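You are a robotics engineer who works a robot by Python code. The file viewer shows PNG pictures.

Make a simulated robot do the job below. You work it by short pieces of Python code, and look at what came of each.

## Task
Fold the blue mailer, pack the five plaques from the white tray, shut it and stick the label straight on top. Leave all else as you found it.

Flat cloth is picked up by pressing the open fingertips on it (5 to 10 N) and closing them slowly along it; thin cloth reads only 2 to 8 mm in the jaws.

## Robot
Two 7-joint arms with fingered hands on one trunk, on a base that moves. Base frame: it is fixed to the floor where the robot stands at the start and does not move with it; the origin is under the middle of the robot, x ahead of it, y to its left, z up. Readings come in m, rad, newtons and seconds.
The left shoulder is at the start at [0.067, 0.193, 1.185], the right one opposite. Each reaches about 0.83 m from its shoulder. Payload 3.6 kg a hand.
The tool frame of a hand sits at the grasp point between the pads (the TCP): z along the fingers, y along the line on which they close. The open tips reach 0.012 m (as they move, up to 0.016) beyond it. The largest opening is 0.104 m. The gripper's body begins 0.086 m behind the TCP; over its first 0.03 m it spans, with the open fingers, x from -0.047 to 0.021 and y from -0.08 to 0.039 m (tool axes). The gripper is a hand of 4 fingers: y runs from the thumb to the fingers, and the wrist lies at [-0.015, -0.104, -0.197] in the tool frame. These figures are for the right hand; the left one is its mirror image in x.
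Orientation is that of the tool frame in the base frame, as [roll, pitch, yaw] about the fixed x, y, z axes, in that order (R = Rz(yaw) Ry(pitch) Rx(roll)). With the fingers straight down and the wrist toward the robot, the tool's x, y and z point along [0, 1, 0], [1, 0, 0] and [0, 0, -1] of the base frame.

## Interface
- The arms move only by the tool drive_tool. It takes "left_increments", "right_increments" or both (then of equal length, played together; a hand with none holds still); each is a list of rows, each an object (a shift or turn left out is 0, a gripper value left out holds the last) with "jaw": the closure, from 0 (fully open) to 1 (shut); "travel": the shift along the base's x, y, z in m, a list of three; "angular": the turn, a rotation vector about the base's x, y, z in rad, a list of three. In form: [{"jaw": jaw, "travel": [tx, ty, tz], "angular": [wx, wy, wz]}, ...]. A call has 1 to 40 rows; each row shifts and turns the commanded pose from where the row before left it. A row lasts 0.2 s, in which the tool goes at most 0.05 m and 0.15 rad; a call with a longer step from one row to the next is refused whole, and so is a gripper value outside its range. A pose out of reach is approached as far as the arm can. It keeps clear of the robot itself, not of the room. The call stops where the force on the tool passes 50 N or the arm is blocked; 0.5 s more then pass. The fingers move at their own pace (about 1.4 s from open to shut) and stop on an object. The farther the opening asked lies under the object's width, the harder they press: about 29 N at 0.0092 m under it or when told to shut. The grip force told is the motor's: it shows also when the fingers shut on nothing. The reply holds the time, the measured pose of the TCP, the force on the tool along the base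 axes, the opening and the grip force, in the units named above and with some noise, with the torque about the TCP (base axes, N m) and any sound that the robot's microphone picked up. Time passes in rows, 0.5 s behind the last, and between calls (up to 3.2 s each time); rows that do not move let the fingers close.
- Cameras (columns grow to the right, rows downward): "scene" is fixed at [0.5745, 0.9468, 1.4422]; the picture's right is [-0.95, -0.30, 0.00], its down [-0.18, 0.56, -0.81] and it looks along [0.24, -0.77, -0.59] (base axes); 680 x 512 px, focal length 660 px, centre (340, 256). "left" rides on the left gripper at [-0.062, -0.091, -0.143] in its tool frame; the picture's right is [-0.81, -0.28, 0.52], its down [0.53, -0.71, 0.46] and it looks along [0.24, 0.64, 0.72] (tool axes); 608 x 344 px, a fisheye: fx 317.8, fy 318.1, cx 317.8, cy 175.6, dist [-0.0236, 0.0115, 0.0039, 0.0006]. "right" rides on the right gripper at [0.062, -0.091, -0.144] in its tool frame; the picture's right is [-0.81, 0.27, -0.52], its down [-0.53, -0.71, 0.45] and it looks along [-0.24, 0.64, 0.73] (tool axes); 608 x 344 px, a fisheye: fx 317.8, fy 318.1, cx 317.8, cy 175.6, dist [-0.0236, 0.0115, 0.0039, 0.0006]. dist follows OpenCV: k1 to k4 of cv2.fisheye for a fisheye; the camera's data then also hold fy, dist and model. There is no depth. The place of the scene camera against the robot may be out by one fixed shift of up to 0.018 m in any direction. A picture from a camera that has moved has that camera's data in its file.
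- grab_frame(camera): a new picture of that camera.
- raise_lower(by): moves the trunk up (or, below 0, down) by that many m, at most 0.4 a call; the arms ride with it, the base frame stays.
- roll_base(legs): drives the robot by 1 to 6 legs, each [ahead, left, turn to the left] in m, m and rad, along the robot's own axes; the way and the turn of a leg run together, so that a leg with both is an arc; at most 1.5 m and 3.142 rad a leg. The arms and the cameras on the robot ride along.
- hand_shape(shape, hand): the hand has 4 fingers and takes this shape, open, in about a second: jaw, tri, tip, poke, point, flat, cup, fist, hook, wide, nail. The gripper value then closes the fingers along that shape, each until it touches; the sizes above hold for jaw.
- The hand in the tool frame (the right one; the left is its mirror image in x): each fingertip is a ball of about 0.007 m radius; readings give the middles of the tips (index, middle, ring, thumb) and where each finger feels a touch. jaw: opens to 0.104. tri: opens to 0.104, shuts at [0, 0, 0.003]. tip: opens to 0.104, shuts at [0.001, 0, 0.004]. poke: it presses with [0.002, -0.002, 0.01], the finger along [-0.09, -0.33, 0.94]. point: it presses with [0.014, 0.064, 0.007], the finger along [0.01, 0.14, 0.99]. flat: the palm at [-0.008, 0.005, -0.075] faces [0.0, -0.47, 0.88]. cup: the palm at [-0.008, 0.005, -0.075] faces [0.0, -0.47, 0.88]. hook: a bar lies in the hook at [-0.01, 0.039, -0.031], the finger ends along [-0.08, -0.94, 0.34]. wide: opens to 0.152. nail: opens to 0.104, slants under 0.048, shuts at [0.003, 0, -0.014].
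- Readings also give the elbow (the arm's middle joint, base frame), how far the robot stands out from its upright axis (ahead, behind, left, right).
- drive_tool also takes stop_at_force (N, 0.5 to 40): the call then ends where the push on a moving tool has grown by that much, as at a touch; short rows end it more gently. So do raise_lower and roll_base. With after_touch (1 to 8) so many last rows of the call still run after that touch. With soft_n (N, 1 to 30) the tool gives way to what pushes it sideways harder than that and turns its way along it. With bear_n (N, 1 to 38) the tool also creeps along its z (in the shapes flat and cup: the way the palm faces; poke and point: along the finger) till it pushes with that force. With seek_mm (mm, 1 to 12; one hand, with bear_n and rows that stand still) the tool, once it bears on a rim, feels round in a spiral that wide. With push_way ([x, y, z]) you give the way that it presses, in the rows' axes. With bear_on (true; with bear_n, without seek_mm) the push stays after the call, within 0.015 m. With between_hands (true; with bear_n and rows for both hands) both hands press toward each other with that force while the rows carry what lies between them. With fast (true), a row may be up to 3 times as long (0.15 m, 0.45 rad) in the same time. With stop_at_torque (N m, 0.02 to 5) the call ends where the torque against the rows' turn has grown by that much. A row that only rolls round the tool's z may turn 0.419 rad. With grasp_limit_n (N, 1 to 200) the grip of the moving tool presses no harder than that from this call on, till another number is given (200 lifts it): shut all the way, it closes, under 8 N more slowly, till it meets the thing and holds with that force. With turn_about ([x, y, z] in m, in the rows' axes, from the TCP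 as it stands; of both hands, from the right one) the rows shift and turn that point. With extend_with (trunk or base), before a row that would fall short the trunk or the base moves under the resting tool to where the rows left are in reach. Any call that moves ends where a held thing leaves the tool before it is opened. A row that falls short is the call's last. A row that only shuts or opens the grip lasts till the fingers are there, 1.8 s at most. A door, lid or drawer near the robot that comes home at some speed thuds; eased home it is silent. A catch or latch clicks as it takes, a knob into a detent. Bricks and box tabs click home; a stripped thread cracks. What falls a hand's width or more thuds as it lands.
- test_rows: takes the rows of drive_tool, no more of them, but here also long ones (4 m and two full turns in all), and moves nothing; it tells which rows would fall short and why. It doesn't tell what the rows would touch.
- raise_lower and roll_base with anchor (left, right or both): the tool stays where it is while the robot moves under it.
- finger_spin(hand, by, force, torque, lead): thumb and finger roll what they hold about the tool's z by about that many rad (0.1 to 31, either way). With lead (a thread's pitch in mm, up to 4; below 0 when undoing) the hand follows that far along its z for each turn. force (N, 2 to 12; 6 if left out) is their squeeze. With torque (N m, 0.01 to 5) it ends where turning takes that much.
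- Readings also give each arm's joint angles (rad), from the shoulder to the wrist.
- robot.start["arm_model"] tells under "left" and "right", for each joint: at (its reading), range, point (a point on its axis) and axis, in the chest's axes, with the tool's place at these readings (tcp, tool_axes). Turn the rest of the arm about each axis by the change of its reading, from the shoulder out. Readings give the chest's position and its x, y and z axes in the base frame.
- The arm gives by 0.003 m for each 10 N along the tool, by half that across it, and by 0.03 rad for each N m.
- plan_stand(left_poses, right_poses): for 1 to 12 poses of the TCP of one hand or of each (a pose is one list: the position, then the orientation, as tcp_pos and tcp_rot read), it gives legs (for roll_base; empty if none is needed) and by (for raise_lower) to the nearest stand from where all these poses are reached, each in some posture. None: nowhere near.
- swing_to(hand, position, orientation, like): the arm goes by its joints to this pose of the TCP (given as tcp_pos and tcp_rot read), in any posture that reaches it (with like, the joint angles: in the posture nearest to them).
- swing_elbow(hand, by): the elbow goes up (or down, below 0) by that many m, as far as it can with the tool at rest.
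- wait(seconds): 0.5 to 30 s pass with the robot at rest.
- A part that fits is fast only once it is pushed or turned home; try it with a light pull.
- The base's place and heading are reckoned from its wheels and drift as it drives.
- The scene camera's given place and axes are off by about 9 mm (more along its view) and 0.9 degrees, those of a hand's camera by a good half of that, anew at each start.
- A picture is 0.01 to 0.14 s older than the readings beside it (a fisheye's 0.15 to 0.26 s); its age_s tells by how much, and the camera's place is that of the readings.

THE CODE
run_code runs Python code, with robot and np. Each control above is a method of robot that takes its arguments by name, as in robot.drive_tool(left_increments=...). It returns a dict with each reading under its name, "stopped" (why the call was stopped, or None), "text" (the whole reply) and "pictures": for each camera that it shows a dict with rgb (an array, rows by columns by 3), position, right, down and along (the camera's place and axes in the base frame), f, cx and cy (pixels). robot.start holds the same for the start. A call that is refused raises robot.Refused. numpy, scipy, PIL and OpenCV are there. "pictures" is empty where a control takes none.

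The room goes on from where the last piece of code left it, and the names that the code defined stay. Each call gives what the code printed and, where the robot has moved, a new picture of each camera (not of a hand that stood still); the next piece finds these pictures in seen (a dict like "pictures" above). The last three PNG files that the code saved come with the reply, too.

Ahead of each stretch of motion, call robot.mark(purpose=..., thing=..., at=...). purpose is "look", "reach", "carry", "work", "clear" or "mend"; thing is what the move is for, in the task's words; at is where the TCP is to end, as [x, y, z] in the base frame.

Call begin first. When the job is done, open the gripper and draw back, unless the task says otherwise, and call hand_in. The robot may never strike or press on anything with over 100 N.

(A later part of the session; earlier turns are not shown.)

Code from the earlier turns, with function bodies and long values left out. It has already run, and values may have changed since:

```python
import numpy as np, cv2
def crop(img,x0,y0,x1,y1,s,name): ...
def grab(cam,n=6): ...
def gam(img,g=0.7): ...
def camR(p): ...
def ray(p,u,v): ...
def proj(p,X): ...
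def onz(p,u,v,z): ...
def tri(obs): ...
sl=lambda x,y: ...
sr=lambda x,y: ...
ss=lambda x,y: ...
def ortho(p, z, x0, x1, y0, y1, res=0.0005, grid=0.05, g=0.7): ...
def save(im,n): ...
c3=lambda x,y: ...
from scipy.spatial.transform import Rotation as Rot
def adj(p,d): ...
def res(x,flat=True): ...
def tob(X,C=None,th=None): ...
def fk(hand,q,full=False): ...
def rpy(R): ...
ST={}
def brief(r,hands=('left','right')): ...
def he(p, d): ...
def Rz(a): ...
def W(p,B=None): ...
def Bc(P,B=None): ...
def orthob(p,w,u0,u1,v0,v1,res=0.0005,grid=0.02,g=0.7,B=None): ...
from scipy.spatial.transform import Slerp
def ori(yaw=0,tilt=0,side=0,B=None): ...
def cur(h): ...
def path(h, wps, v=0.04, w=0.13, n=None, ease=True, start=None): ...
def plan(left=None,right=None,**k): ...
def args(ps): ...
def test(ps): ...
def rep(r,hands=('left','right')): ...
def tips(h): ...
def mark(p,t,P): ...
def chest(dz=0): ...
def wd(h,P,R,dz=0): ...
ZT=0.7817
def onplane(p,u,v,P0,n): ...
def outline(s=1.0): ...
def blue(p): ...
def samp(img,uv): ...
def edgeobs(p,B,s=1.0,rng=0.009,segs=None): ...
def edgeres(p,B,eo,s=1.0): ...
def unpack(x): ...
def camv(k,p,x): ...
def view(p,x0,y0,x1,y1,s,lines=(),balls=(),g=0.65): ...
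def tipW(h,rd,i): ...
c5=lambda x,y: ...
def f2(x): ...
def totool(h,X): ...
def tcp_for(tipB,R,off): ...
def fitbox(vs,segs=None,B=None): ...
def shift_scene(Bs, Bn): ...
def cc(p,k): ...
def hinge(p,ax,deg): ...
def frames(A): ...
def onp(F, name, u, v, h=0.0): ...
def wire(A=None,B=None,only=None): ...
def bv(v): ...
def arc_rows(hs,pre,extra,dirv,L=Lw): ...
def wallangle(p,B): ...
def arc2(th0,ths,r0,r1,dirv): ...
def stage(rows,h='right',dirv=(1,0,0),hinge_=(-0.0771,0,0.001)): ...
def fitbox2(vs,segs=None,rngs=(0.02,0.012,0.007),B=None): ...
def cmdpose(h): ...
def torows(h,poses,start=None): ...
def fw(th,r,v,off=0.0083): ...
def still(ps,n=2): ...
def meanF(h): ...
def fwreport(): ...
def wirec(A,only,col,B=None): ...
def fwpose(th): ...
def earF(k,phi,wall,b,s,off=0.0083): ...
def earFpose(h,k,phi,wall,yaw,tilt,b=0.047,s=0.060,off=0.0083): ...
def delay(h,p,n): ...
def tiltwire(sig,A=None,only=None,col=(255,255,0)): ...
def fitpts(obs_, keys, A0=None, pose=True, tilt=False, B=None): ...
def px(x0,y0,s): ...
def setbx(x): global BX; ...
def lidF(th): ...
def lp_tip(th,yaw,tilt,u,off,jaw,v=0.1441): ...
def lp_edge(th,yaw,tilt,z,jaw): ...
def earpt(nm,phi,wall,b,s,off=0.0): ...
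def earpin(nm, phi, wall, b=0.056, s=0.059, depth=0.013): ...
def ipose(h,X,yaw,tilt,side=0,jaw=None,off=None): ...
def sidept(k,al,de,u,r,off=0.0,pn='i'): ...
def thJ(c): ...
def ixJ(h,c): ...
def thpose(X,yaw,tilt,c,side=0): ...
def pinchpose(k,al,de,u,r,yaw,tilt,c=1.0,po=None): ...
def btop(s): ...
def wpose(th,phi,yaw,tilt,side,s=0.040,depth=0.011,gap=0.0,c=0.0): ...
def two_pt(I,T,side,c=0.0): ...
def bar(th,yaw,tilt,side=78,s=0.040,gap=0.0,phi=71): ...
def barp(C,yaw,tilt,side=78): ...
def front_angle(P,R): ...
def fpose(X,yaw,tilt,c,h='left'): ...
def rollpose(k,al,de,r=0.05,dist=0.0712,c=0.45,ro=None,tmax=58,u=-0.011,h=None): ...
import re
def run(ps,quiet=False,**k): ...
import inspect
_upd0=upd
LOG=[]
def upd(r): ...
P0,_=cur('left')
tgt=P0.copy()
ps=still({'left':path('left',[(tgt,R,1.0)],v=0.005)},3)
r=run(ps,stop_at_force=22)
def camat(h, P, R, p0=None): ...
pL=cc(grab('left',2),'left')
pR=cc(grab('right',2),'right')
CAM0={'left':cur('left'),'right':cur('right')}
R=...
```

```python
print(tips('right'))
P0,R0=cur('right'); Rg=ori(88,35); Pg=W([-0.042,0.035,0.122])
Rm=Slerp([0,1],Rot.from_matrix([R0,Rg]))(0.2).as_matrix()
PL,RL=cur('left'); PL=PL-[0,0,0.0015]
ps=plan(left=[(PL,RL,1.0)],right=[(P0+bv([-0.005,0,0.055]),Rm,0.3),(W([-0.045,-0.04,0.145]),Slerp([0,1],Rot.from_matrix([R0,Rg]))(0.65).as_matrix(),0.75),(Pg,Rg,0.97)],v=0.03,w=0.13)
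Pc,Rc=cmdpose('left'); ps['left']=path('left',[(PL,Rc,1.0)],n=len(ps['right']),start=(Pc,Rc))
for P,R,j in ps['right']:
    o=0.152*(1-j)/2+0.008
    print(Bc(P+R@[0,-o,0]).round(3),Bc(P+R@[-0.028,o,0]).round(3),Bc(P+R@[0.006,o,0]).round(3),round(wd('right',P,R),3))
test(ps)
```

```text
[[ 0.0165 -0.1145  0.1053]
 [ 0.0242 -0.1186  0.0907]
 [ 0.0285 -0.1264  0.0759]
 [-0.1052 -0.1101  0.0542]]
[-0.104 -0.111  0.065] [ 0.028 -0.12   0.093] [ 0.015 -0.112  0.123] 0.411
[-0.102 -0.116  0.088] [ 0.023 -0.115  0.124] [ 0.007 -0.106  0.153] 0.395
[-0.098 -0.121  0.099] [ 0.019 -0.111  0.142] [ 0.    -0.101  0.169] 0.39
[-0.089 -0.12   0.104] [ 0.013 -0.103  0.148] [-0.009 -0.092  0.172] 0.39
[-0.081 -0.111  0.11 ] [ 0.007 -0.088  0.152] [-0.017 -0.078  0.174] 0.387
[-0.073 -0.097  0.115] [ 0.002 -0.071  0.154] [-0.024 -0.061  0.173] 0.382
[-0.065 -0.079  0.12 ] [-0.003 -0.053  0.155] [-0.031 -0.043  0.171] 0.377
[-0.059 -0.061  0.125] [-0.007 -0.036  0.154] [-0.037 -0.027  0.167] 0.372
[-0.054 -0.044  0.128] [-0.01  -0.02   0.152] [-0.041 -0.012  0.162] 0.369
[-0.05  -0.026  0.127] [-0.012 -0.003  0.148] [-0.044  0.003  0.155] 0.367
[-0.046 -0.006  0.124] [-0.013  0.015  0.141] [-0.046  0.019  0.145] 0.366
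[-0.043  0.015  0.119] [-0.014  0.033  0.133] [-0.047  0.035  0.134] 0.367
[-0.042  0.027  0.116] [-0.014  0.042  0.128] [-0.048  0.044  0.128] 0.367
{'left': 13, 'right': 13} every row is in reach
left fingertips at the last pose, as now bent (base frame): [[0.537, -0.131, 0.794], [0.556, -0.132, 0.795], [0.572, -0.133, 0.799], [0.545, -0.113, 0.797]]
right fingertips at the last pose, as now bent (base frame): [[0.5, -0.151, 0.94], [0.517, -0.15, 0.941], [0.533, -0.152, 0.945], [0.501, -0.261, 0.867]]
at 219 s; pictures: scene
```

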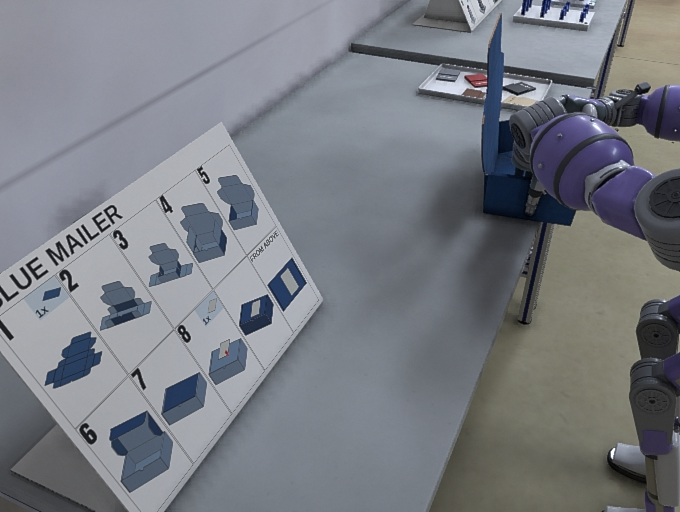

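```python
mark('reach','blue mailer',Pg)
r=run(ps)
pR=cc(grab('right',12),'right')
save(view(pR,120,150,380,344,5,g=0.5),'a.png')
save(view(pR,120,150,380,344,5,lines=wire(only=['iL','base'])+[W([[-0.056,0.1134,0.0016],[-0.026,0.1134,0.0016]]),W([[0.056,0.1134,0.0016],[0.026,0.1134,0.0016]])],g=0.5),'b.png')
```

```text
t 221.7 stopped: None
  left box [0.0021 0.1158 0.0218] F [ 2.5  0.5 16.3] M [-0.06  0.    0.03] w 0.0093 gf 28.0
    tips [[-0.0054, 0.1063, 0.0182], [0.0136, 0.1059, 0.0206], [0.0291, 0.1049, 0.0237], [0.0017, 0.1242, 0.0208]]
  right box [-0.0409  0.0323  0.1207] F [0.2 0.4 0.5] M [-0.   -0.03 -0.01] w 0.0062 gf 0.0
    tips [[-0.0469, 0.04, 0.1229], [-0.0293, 0.0423, 0.1233], [-0.0123, 0.0399, 0.126], [-0.042, 0.0289, 0.1152]]
  * left_touch [[-0.0078, 0.0055, 0.0033], [0.0114, 0.0053, 0.0014], [0.0273, 0.0049, -0.0021], [-0.0002, -0.0038, 0.001]]
  * left joints allow a turn about the tool's z of [2.443, -2.094]
  * right joints allow a turn about the tool's z of [1.745, -2.967]
at 222 s; pictures: scene, right, a.png, b.png
```

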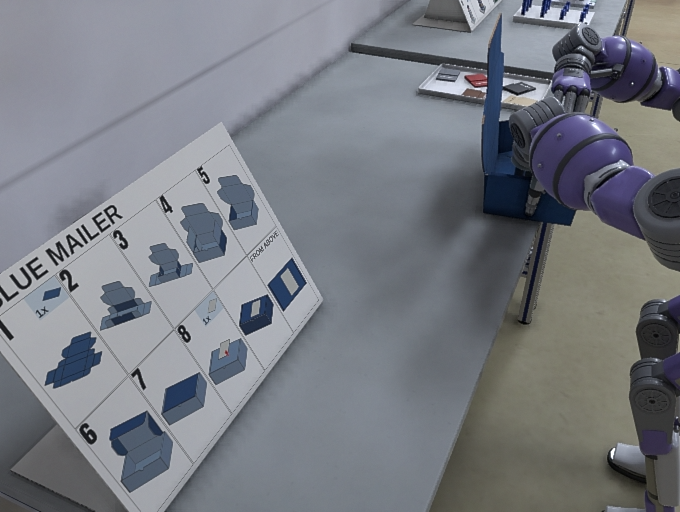

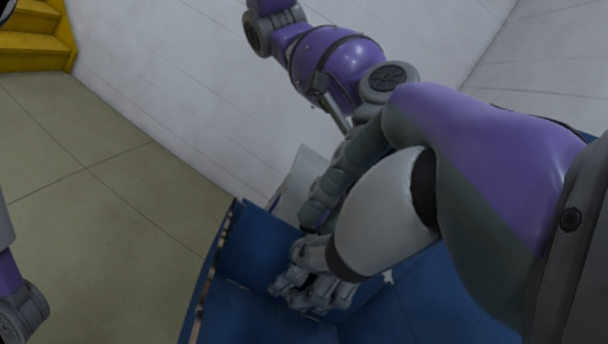

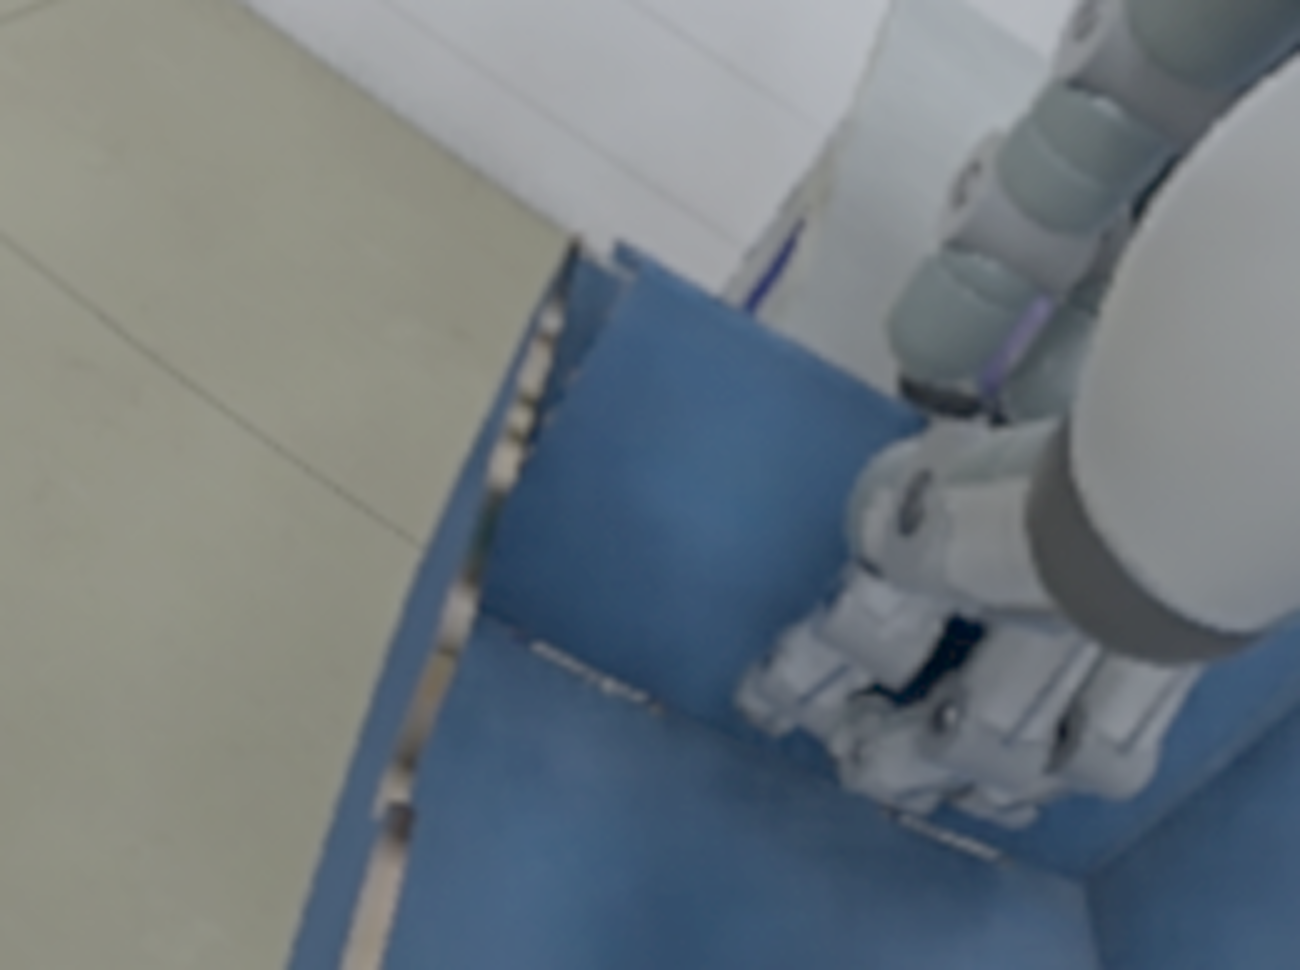

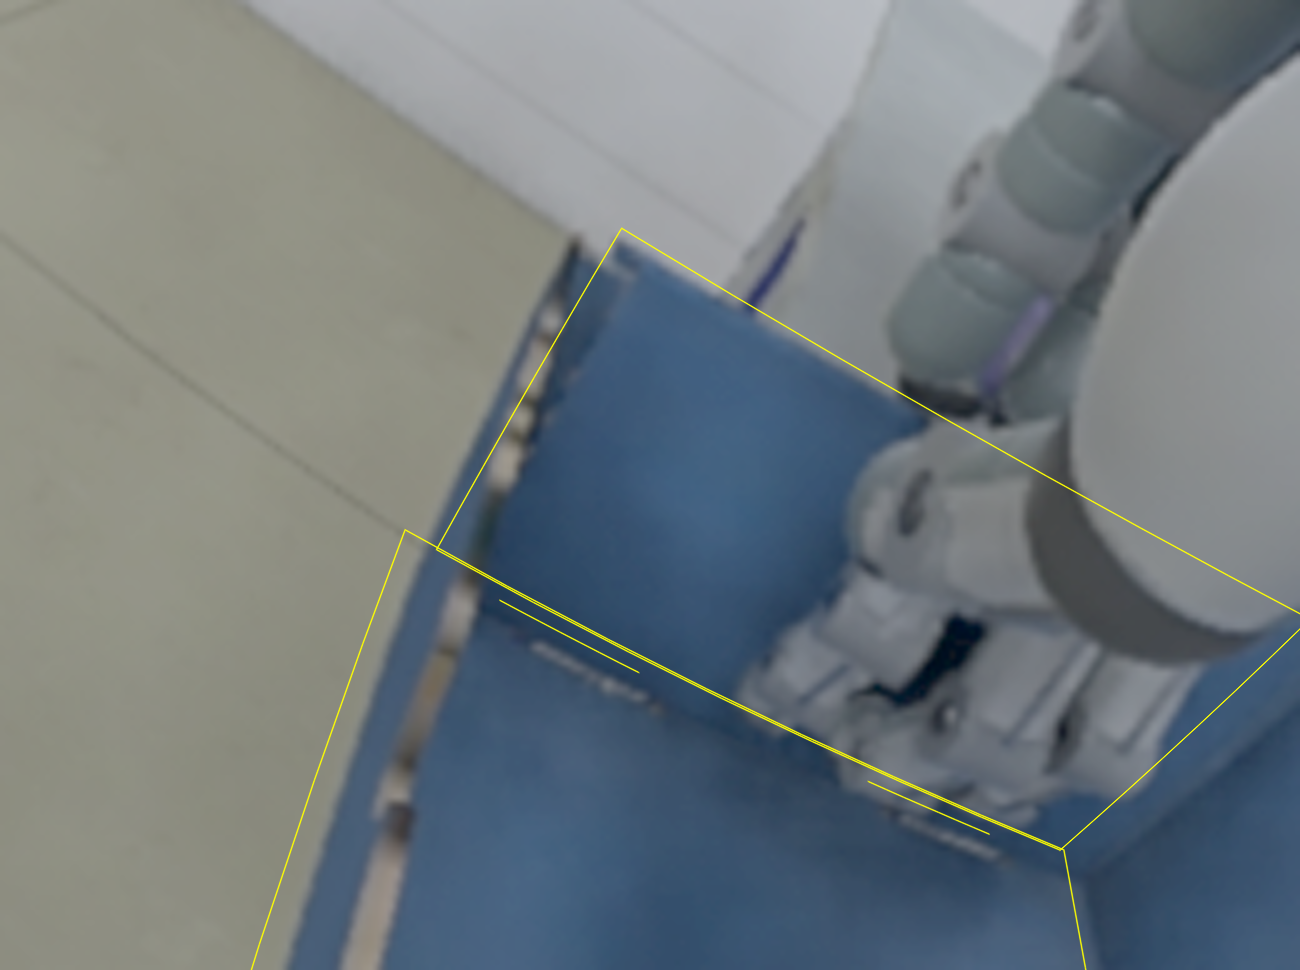

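```python
pR=cc(grab('right',30),'right'); pL=cc(grab('left',10),'left')
def zoom(p,x0,y0,x1,y1,s,lo=None,hi=None):
    a=p['rgb'][y0:y1,x0:x1].astype(np.float32); lo=np.percentile(a,1) if lo is None else lo; hi=np.percentile(a,99.7) if hi is None else hi
    a=np.clip((a-lo)/(hi-lo),0,1)**0.7*255
    return cv2.resize(a.astype(np.uint8),None,fx=s,fy=s,interpolation=cv2.INTER_LANCZOS4)
save(zoom(pR,205,255,275,310,16),'a.png')
save(zoom(pR,280,295,350,340,16),'b.png')
save(view(pL,200,0,480,290,4,lines=wire(only=['oL','base']),g=0.55),'c.png')
```

```text
at 222 s; pictures: a.png, b.png, c.png
```

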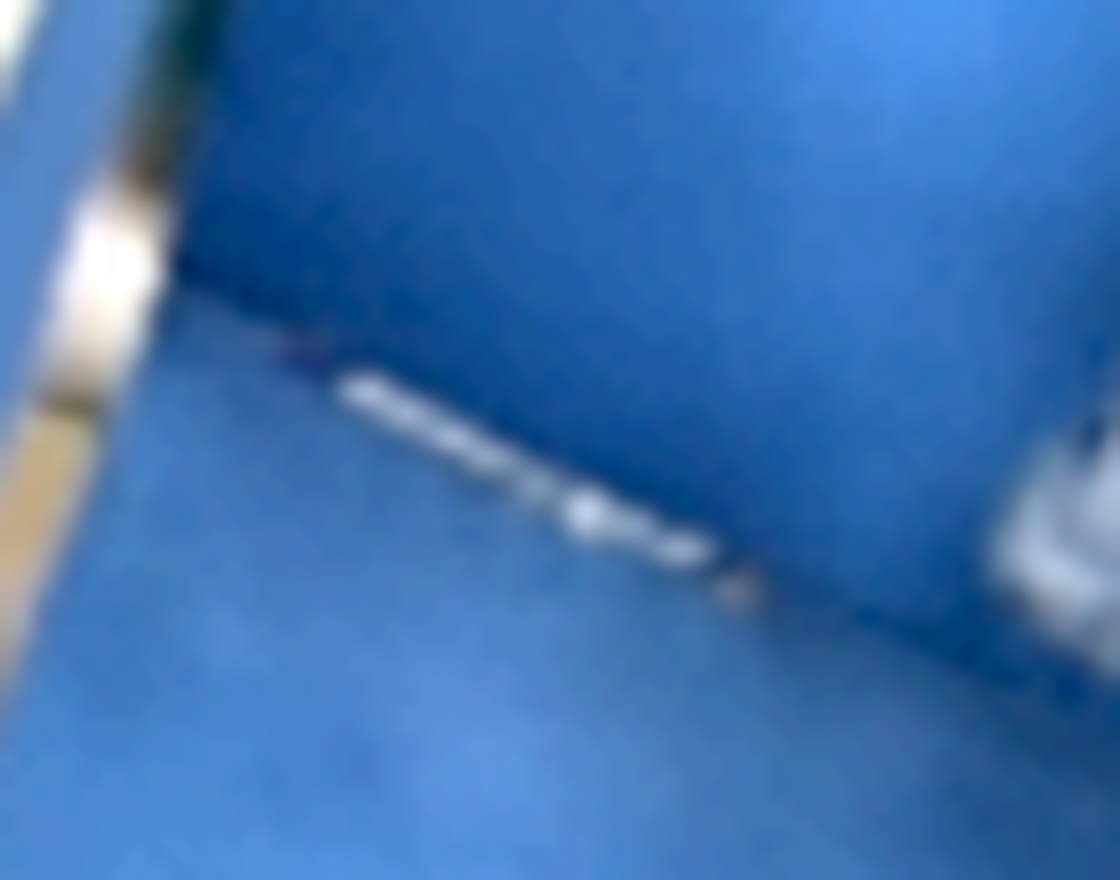

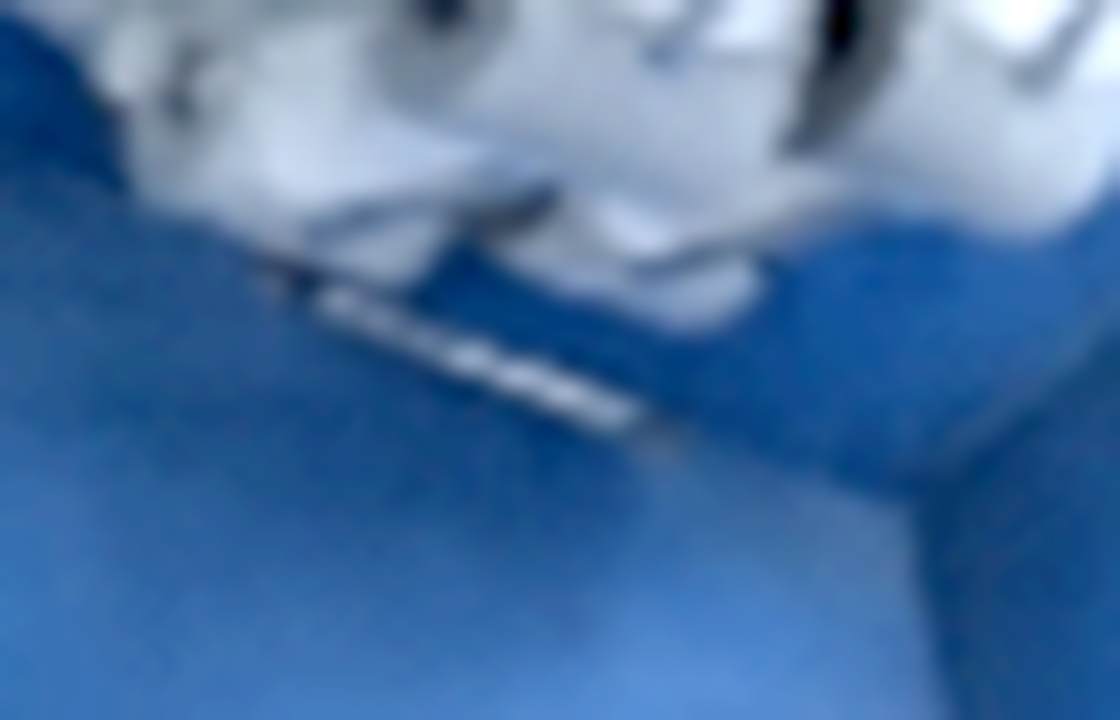

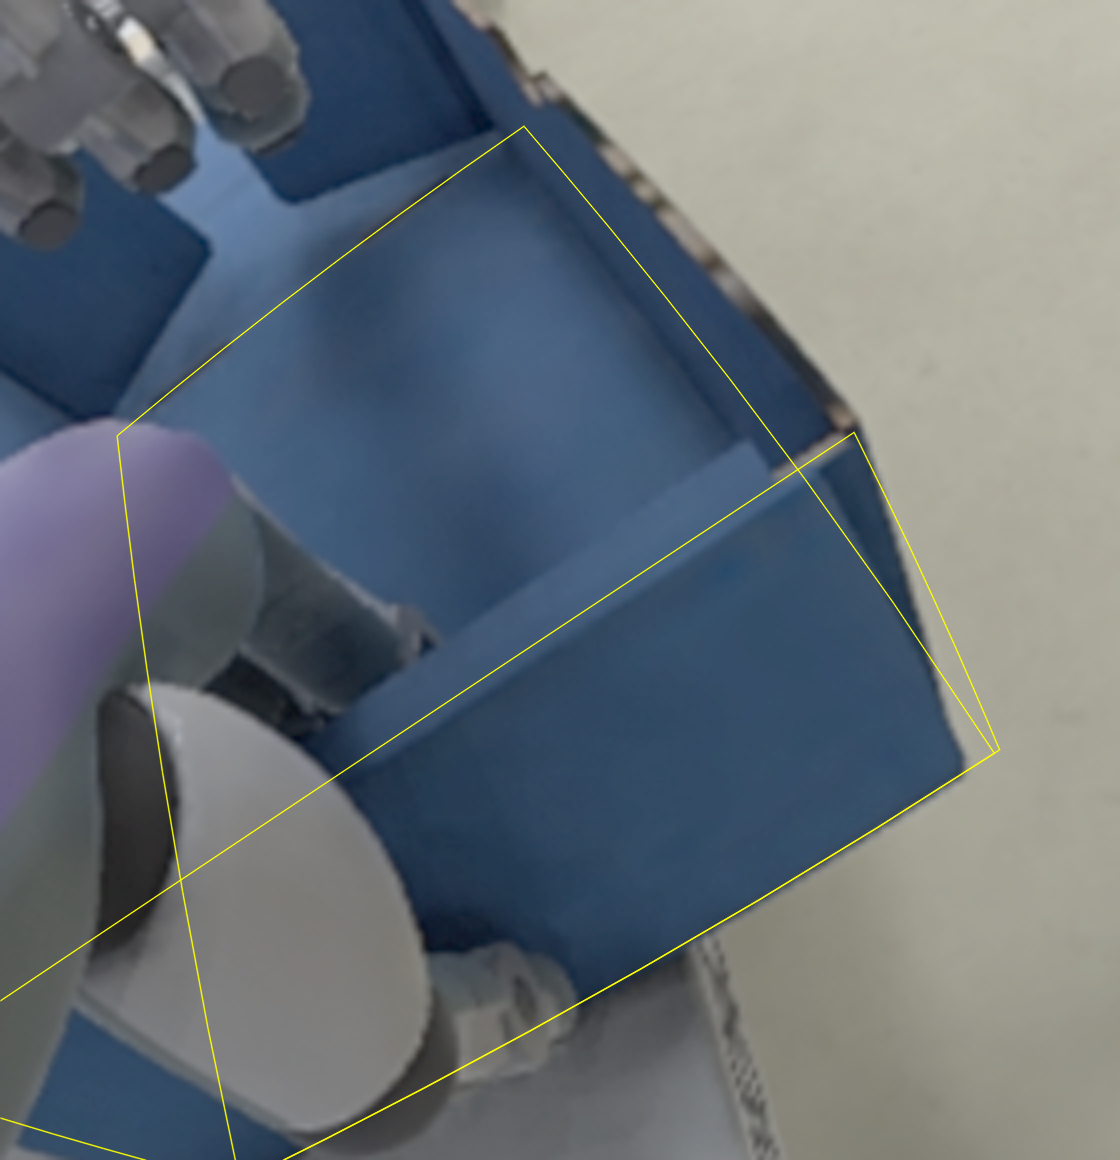

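```python
pics={k:v_ for k,v_ in globals().items() if isinstance(v_,dict) and 'rgb' in v_ and 'position' in v_}
for k,p in pics.items():
    print(k,p['rgb'].shape,np.round(p['position'],3),np.round(p['along'],2))
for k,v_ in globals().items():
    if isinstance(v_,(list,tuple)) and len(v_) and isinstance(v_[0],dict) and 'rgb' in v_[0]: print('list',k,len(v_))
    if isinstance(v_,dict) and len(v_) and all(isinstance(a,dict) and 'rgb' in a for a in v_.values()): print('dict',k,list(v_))
```

```text
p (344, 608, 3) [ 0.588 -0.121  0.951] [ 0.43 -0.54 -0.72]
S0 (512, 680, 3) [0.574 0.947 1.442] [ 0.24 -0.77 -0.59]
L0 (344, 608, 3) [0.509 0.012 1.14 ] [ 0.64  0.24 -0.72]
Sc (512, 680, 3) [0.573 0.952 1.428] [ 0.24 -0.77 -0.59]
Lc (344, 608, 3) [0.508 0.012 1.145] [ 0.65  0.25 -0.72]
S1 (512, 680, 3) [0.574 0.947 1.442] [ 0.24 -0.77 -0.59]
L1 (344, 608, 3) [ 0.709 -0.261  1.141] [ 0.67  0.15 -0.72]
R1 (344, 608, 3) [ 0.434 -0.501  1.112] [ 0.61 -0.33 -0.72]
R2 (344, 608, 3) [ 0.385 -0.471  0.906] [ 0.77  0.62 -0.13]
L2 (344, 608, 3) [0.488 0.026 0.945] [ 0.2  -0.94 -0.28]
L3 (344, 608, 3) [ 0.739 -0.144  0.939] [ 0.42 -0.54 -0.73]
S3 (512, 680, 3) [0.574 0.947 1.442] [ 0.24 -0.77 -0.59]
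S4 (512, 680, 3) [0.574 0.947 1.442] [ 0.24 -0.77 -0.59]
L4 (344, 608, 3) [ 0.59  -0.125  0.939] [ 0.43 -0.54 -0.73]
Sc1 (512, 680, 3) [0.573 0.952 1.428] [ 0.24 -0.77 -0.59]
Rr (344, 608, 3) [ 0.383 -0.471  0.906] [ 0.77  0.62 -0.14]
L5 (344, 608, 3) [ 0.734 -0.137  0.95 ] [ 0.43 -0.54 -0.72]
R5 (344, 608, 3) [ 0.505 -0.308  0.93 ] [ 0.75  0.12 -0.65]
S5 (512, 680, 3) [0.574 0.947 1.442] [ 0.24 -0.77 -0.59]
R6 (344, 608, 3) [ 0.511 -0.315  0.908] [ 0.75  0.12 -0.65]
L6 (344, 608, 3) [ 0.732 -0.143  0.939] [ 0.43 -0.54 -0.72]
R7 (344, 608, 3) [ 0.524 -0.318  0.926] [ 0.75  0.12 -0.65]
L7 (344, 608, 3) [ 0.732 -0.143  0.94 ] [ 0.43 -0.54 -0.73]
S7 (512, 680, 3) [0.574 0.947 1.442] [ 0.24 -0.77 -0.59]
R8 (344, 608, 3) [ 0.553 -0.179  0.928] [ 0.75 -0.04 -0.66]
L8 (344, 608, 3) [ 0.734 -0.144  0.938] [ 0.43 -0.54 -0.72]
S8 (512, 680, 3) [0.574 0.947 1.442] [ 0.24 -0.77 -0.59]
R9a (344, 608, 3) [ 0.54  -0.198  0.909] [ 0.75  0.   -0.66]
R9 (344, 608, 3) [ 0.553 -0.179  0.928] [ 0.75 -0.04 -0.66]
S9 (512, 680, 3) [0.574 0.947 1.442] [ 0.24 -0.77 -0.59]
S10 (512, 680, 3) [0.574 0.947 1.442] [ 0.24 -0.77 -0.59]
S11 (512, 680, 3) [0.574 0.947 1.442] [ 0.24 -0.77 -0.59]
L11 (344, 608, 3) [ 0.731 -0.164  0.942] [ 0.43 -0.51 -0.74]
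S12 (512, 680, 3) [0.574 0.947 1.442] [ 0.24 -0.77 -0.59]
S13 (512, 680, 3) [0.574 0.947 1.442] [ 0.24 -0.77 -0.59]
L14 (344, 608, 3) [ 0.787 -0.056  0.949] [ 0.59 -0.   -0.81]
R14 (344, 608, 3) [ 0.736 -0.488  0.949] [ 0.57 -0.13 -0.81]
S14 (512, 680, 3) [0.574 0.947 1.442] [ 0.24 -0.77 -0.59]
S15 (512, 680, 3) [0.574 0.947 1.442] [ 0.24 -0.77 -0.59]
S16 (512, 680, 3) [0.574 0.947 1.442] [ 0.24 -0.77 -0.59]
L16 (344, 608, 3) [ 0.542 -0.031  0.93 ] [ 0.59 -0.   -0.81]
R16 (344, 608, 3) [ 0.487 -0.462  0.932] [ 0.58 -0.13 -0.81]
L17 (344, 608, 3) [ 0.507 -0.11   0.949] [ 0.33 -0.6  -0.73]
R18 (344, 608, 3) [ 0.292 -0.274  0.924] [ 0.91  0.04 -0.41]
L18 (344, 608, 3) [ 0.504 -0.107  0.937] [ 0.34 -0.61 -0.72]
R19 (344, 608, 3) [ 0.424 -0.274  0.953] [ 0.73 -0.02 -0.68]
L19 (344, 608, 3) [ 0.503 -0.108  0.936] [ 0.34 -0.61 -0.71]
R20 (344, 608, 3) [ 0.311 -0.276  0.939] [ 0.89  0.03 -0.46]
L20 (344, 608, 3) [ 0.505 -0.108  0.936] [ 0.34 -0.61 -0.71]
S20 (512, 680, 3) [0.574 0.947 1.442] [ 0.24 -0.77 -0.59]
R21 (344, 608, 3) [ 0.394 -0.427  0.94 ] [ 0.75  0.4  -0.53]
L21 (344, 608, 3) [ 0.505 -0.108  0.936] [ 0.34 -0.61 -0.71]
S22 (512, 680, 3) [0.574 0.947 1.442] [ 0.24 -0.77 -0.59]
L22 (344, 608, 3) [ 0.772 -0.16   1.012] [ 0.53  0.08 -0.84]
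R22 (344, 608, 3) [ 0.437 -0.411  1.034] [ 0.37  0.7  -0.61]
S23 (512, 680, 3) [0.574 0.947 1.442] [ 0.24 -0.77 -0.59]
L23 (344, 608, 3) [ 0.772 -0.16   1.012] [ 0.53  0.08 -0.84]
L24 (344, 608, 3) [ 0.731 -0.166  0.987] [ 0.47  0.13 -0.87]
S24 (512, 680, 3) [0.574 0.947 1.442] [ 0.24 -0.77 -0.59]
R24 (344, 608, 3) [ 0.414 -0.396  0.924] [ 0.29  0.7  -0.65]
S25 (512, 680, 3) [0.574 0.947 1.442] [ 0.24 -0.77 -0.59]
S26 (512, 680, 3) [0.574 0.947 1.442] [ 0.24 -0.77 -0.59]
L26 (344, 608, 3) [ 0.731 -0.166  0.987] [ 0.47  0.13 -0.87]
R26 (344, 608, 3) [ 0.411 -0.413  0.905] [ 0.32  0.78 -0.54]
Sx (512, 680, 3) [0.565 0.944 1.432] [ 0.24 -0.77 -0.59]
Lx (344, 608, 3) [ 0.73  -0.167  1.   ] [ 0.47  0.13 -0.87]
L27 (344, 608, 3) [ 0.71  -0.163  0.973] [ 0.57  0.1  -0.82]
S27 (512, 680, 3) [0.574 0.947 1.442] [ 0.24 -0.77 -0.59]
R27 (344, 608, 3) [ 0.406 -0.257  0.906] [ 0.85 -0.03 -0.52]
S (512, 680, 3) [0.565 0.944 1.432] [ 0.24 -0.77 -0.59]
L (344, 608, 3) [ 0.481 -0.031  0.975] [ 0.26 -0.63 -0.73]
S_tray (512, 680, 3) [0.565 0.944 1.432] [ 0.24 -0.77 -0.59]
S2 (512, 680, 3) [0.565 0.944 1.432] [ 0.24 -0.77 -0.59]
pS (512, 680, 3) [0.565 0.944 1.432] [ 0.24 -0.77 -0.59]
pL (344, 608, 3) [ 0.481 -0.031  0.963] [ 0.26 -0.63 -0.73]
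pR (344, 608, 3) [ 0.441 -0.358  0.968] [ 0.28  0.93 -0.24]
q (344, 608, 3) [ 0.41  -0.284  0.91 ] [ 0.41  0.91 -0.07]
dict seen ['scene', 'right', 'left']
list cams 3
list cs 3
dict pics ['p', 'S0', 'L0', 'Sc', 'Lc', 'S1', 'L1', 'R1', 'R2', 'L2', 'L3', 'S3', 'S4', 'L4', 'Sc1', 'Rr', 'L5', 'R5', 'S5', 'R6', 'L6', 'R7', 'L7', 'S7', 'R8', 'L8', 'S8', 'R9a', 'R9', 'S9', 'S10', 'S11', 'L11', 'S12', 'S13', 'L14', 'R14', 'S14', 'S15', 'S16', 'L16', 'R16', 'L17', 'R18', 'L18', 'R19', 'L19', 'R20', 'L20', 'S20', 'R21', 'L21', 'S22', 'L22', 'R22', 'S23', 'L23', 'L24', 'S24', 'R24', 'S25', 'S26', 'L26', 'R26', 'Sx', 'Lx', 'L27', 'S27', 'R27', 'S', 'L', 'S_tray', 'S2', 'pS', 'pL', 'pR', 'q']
at 222 s; pictures: none, as the robot has not moved
```

```python
ims=[view(pics[k],0,0,608,344,1,g=0.6) for k in ['L3','R6','L14','L16','R16','L17','R2','R21']]
save(np.vstack([np.hstack(ims[i:i+2]) for i in range(0,8,2)]),'a.png')
```

```text
at 222 s; pictures: a.png
```

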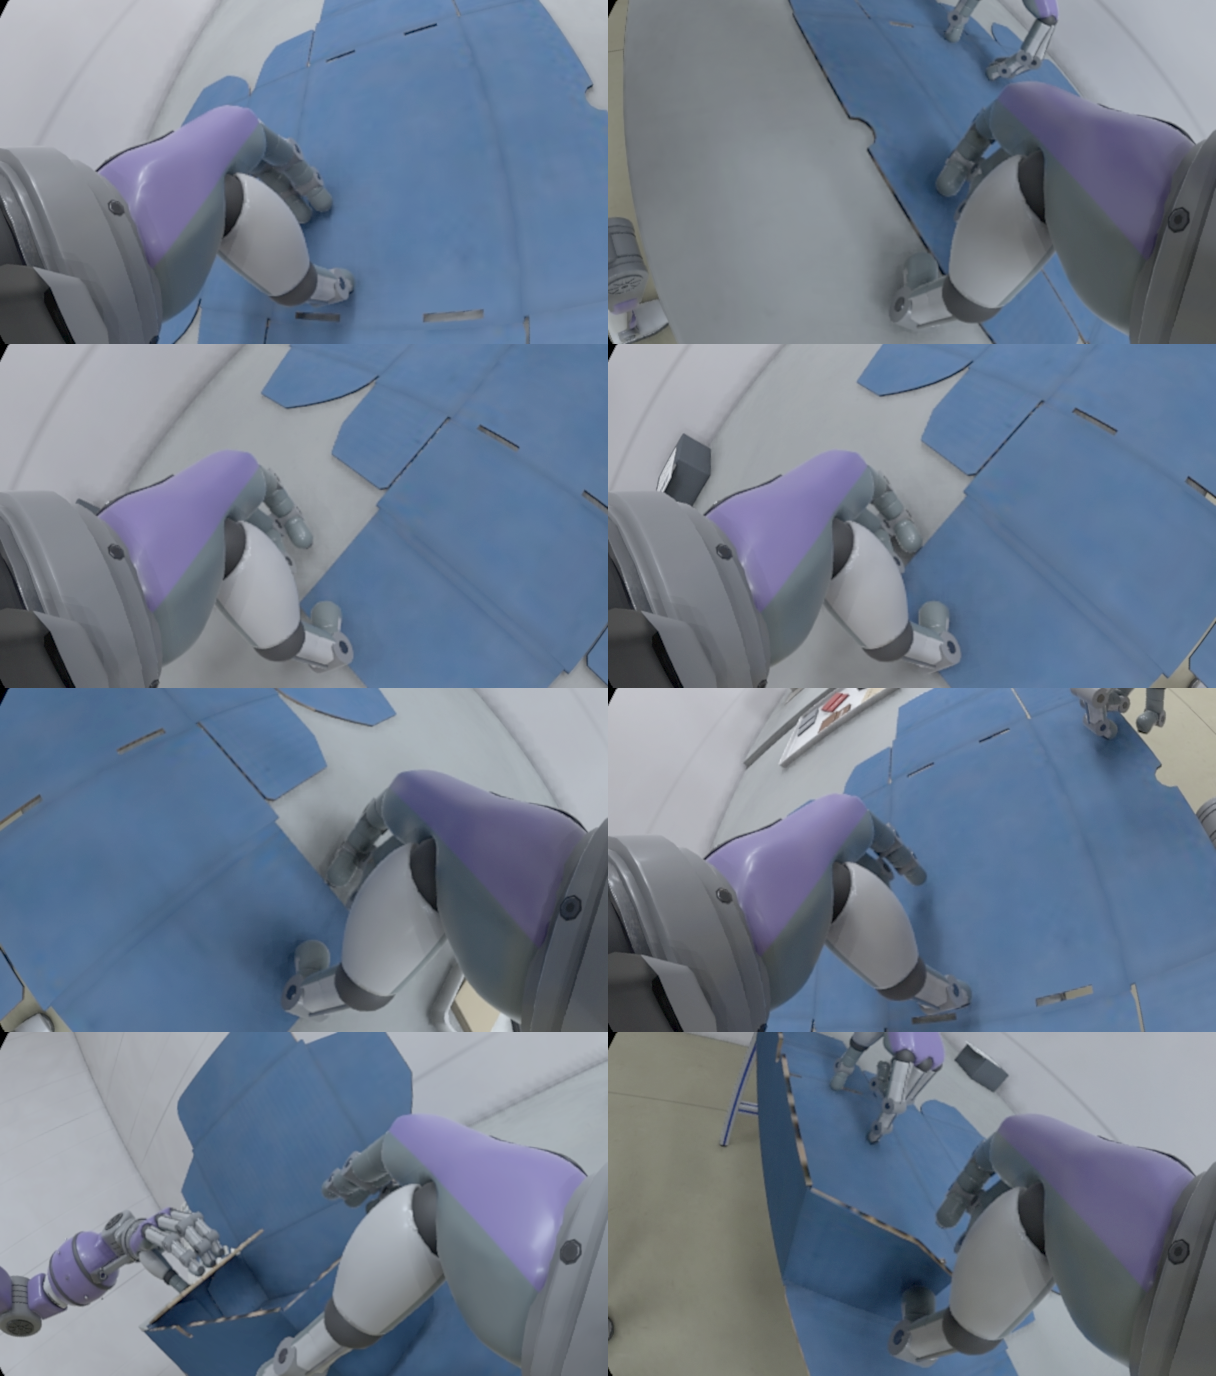

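```python
p=cc(pics['L3'],'left') if True else None
save(zoom(p,400,295,550,344,8),'a.png')
ims=[view(pics[k],0,0,608,344,1,g=0.6) for k in ['L1','R1','L22','R22','L24','R24','L27','R27']]
save(np.vstack([np.hstack(ims[i:i+2]) for i in range(0,8,2)]),'b.png')
```

```text
at 222 s; pictures: a.png, b.png
```

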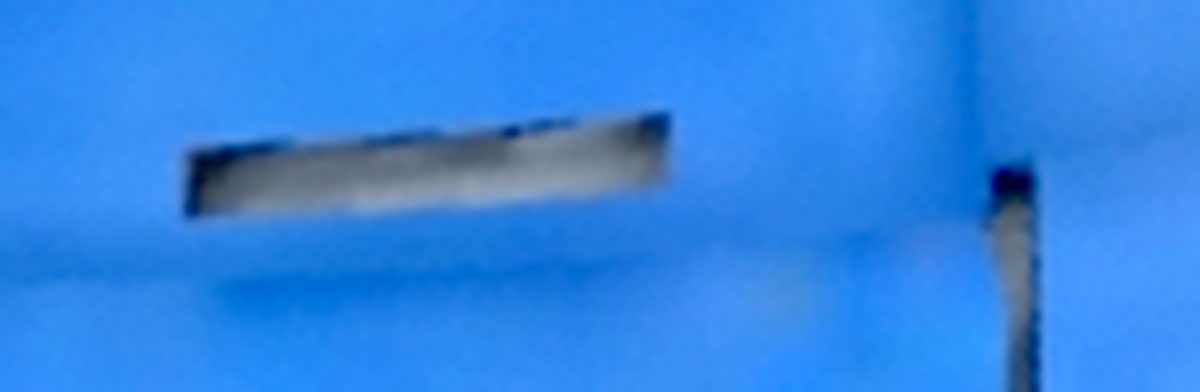

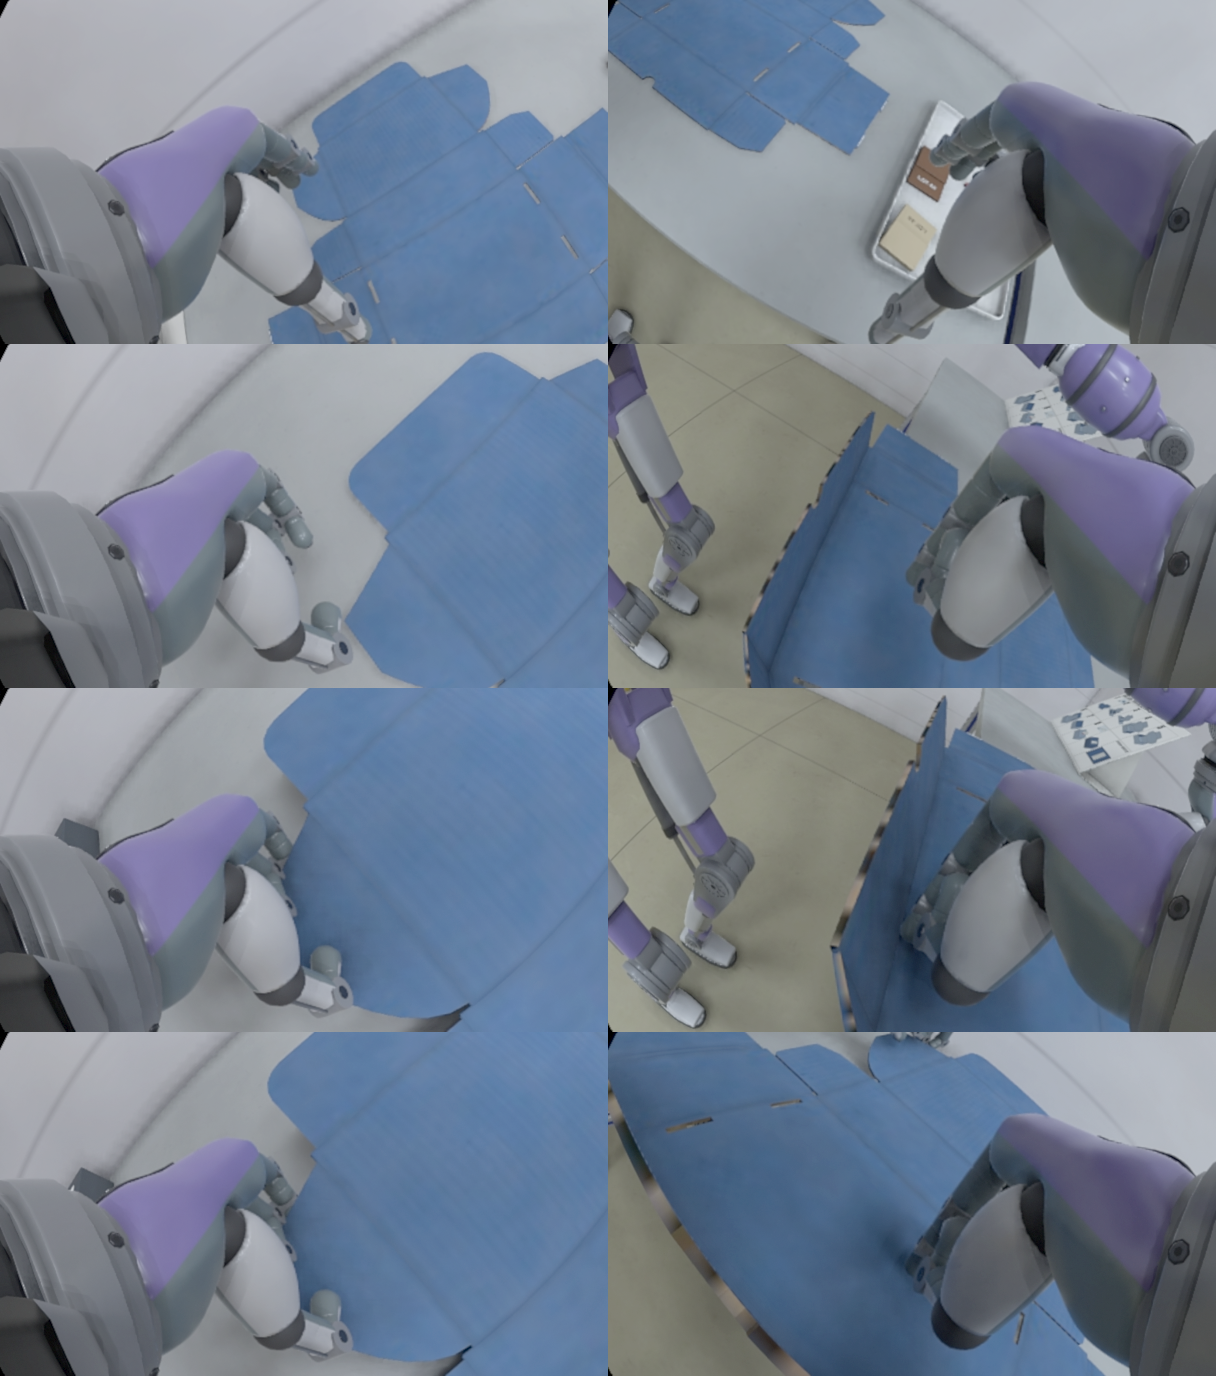

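```python
save(zoom(pics['R1'],215,75,305,170,11),'a.png')
save(zoom(pics['L1'],250,295,320,344,11),'b.png')
p=cc(pics['L3'],'left')
for q_ in [(185,152),(668,113),(666,182),(186,218),(400,278),(970,100)]:
    print(onz(p,np.array([400+(q_[0]+.5)/8-.5,295+(q_[1]+.5)/8-.5]),ZT+0.0016).round(4))
```

```text
Traceback (most recent call last):
  File "code135", line 5, in <module>
    print(onz(p,np.array([400+(q_[0]+.5)/8-.5,295+(q_[1]+.5)/8-.5]),ZT+0.0016).round(4))
          ~~~^^^^^^^^^^^^^^^^^^^^^^^^^^^^^^^^^^^^^^^^^^^^^^^^^^^^^^^^^^^^^^^^^
TypeError: onz() missing 1 required positional argument: 'z'
at 222 s; pictures: a.png, b.png
```

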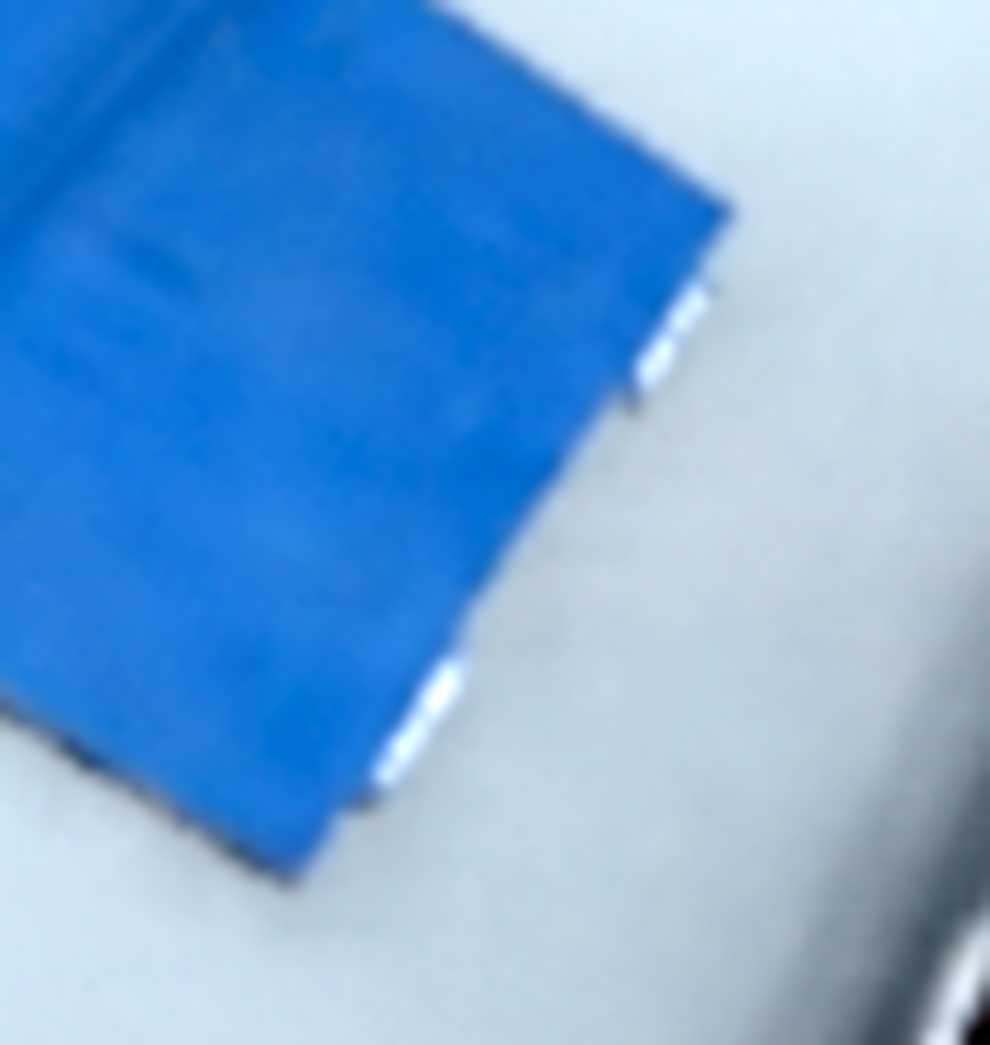

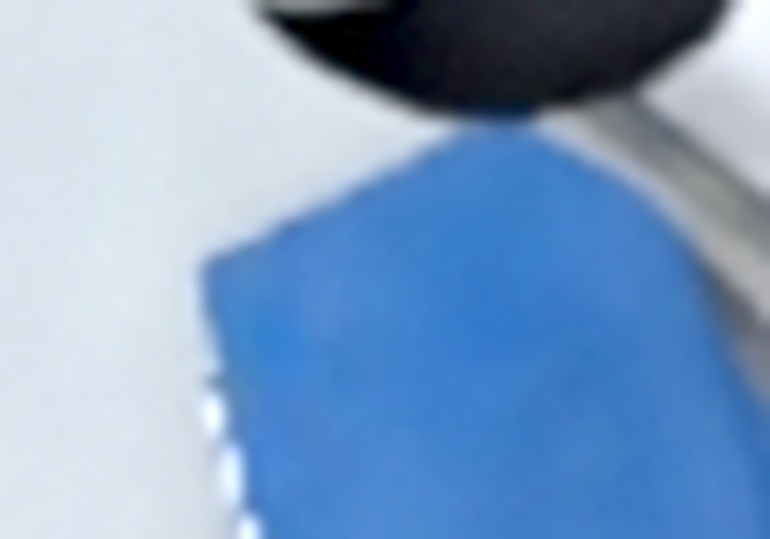

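```python
f4=px(200,0,4); f16=px(205,255,16); g16=px(280,295,16); f5=px(120,150,5)
ob=[(pL,'oL',(-0.0785,0.12),f4(963,768)),(pL,'oL',(-0.0785,0.2005),f4(812,468)),(pL,'sL',(-0.075,0.2075),f4(752,442)),
    (pL,'front',(-0.157,0.1175),f4(855,428)),(pL,'front',(-0.0775,-0.1175),f4(497,133)),(pL,'front',(-0.157,0.011),f4(535,75)),
    (pL,'eFR',(-0.0835,-0.1905),f4(285,200)),(pL,'eBR',(0.0835,-0.1905),f4(208,238))]
x=fitpts(ob,['oL','front','eFR','eBR'])
ob2=[(pR,'base',(-0.056,0.1135),f16(295,345)),(pR,'base',(-0.026,0.1135),f16(740,585)),(pR,'base',(0.026,0.1135),g16(270,272)),(pR,'base',(0.056,0.1135),g16(675,440)),(pR,'oL',(-0.0785,0.2005),f5(618,242)),(pR,'front',(-0.157,0.1175),f5(575,240))]
x2=fitpts(ob2,['oL','front'])
x3=fitpts(ob+ob2,['oL','front','eFR','eBR'])
```

```text
du dv [ 0.006  -0.0004] yaw -0.03 tilt 0.00 {'oL': 89.4, 'front': 84.4, 'eFR': 64.6, 'eBR': 55.8} res [0.8, 0.3, -0.8, -0.3, 0.3, 0.8, -1.3, -1.6, 3.1, 1.9, 0.5, -0.5, 0.4, 0.1, 0.1, 2.5]
du dv [ 0.0084 -0.006 ] yaw 2.02 tilt 0.00 {'oL': 91.9, 'front': 84.3} res [-0.9, 2.1, -0.3, 0.7, 0.1, 0.2, -1.1, -0.8, 0.9, 0.2, 1.2, -2.6]
du dv [ 0.0057 -0.002 ] yaw -0.16 tilt 0.00 {'oL': 88.7, 'front': 84.2, 'eFR': 66.2, 'eBR': 55.2} res [-0.2, -1.5, -1.1, -1.0, -0.1, -0.0, -2.1, -3.9, 3.2, 1.2, 0.5, -1.6, 0.2, 0.1, 0.1, 1.6, 1.6, -1.3, 1.6, -2.1, 1.3, -1.3, -0.1, -1.6, 4.3, -4.7, 4.2, -5.3]
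at 222 s; pictures: none, as the robot has not moved
```

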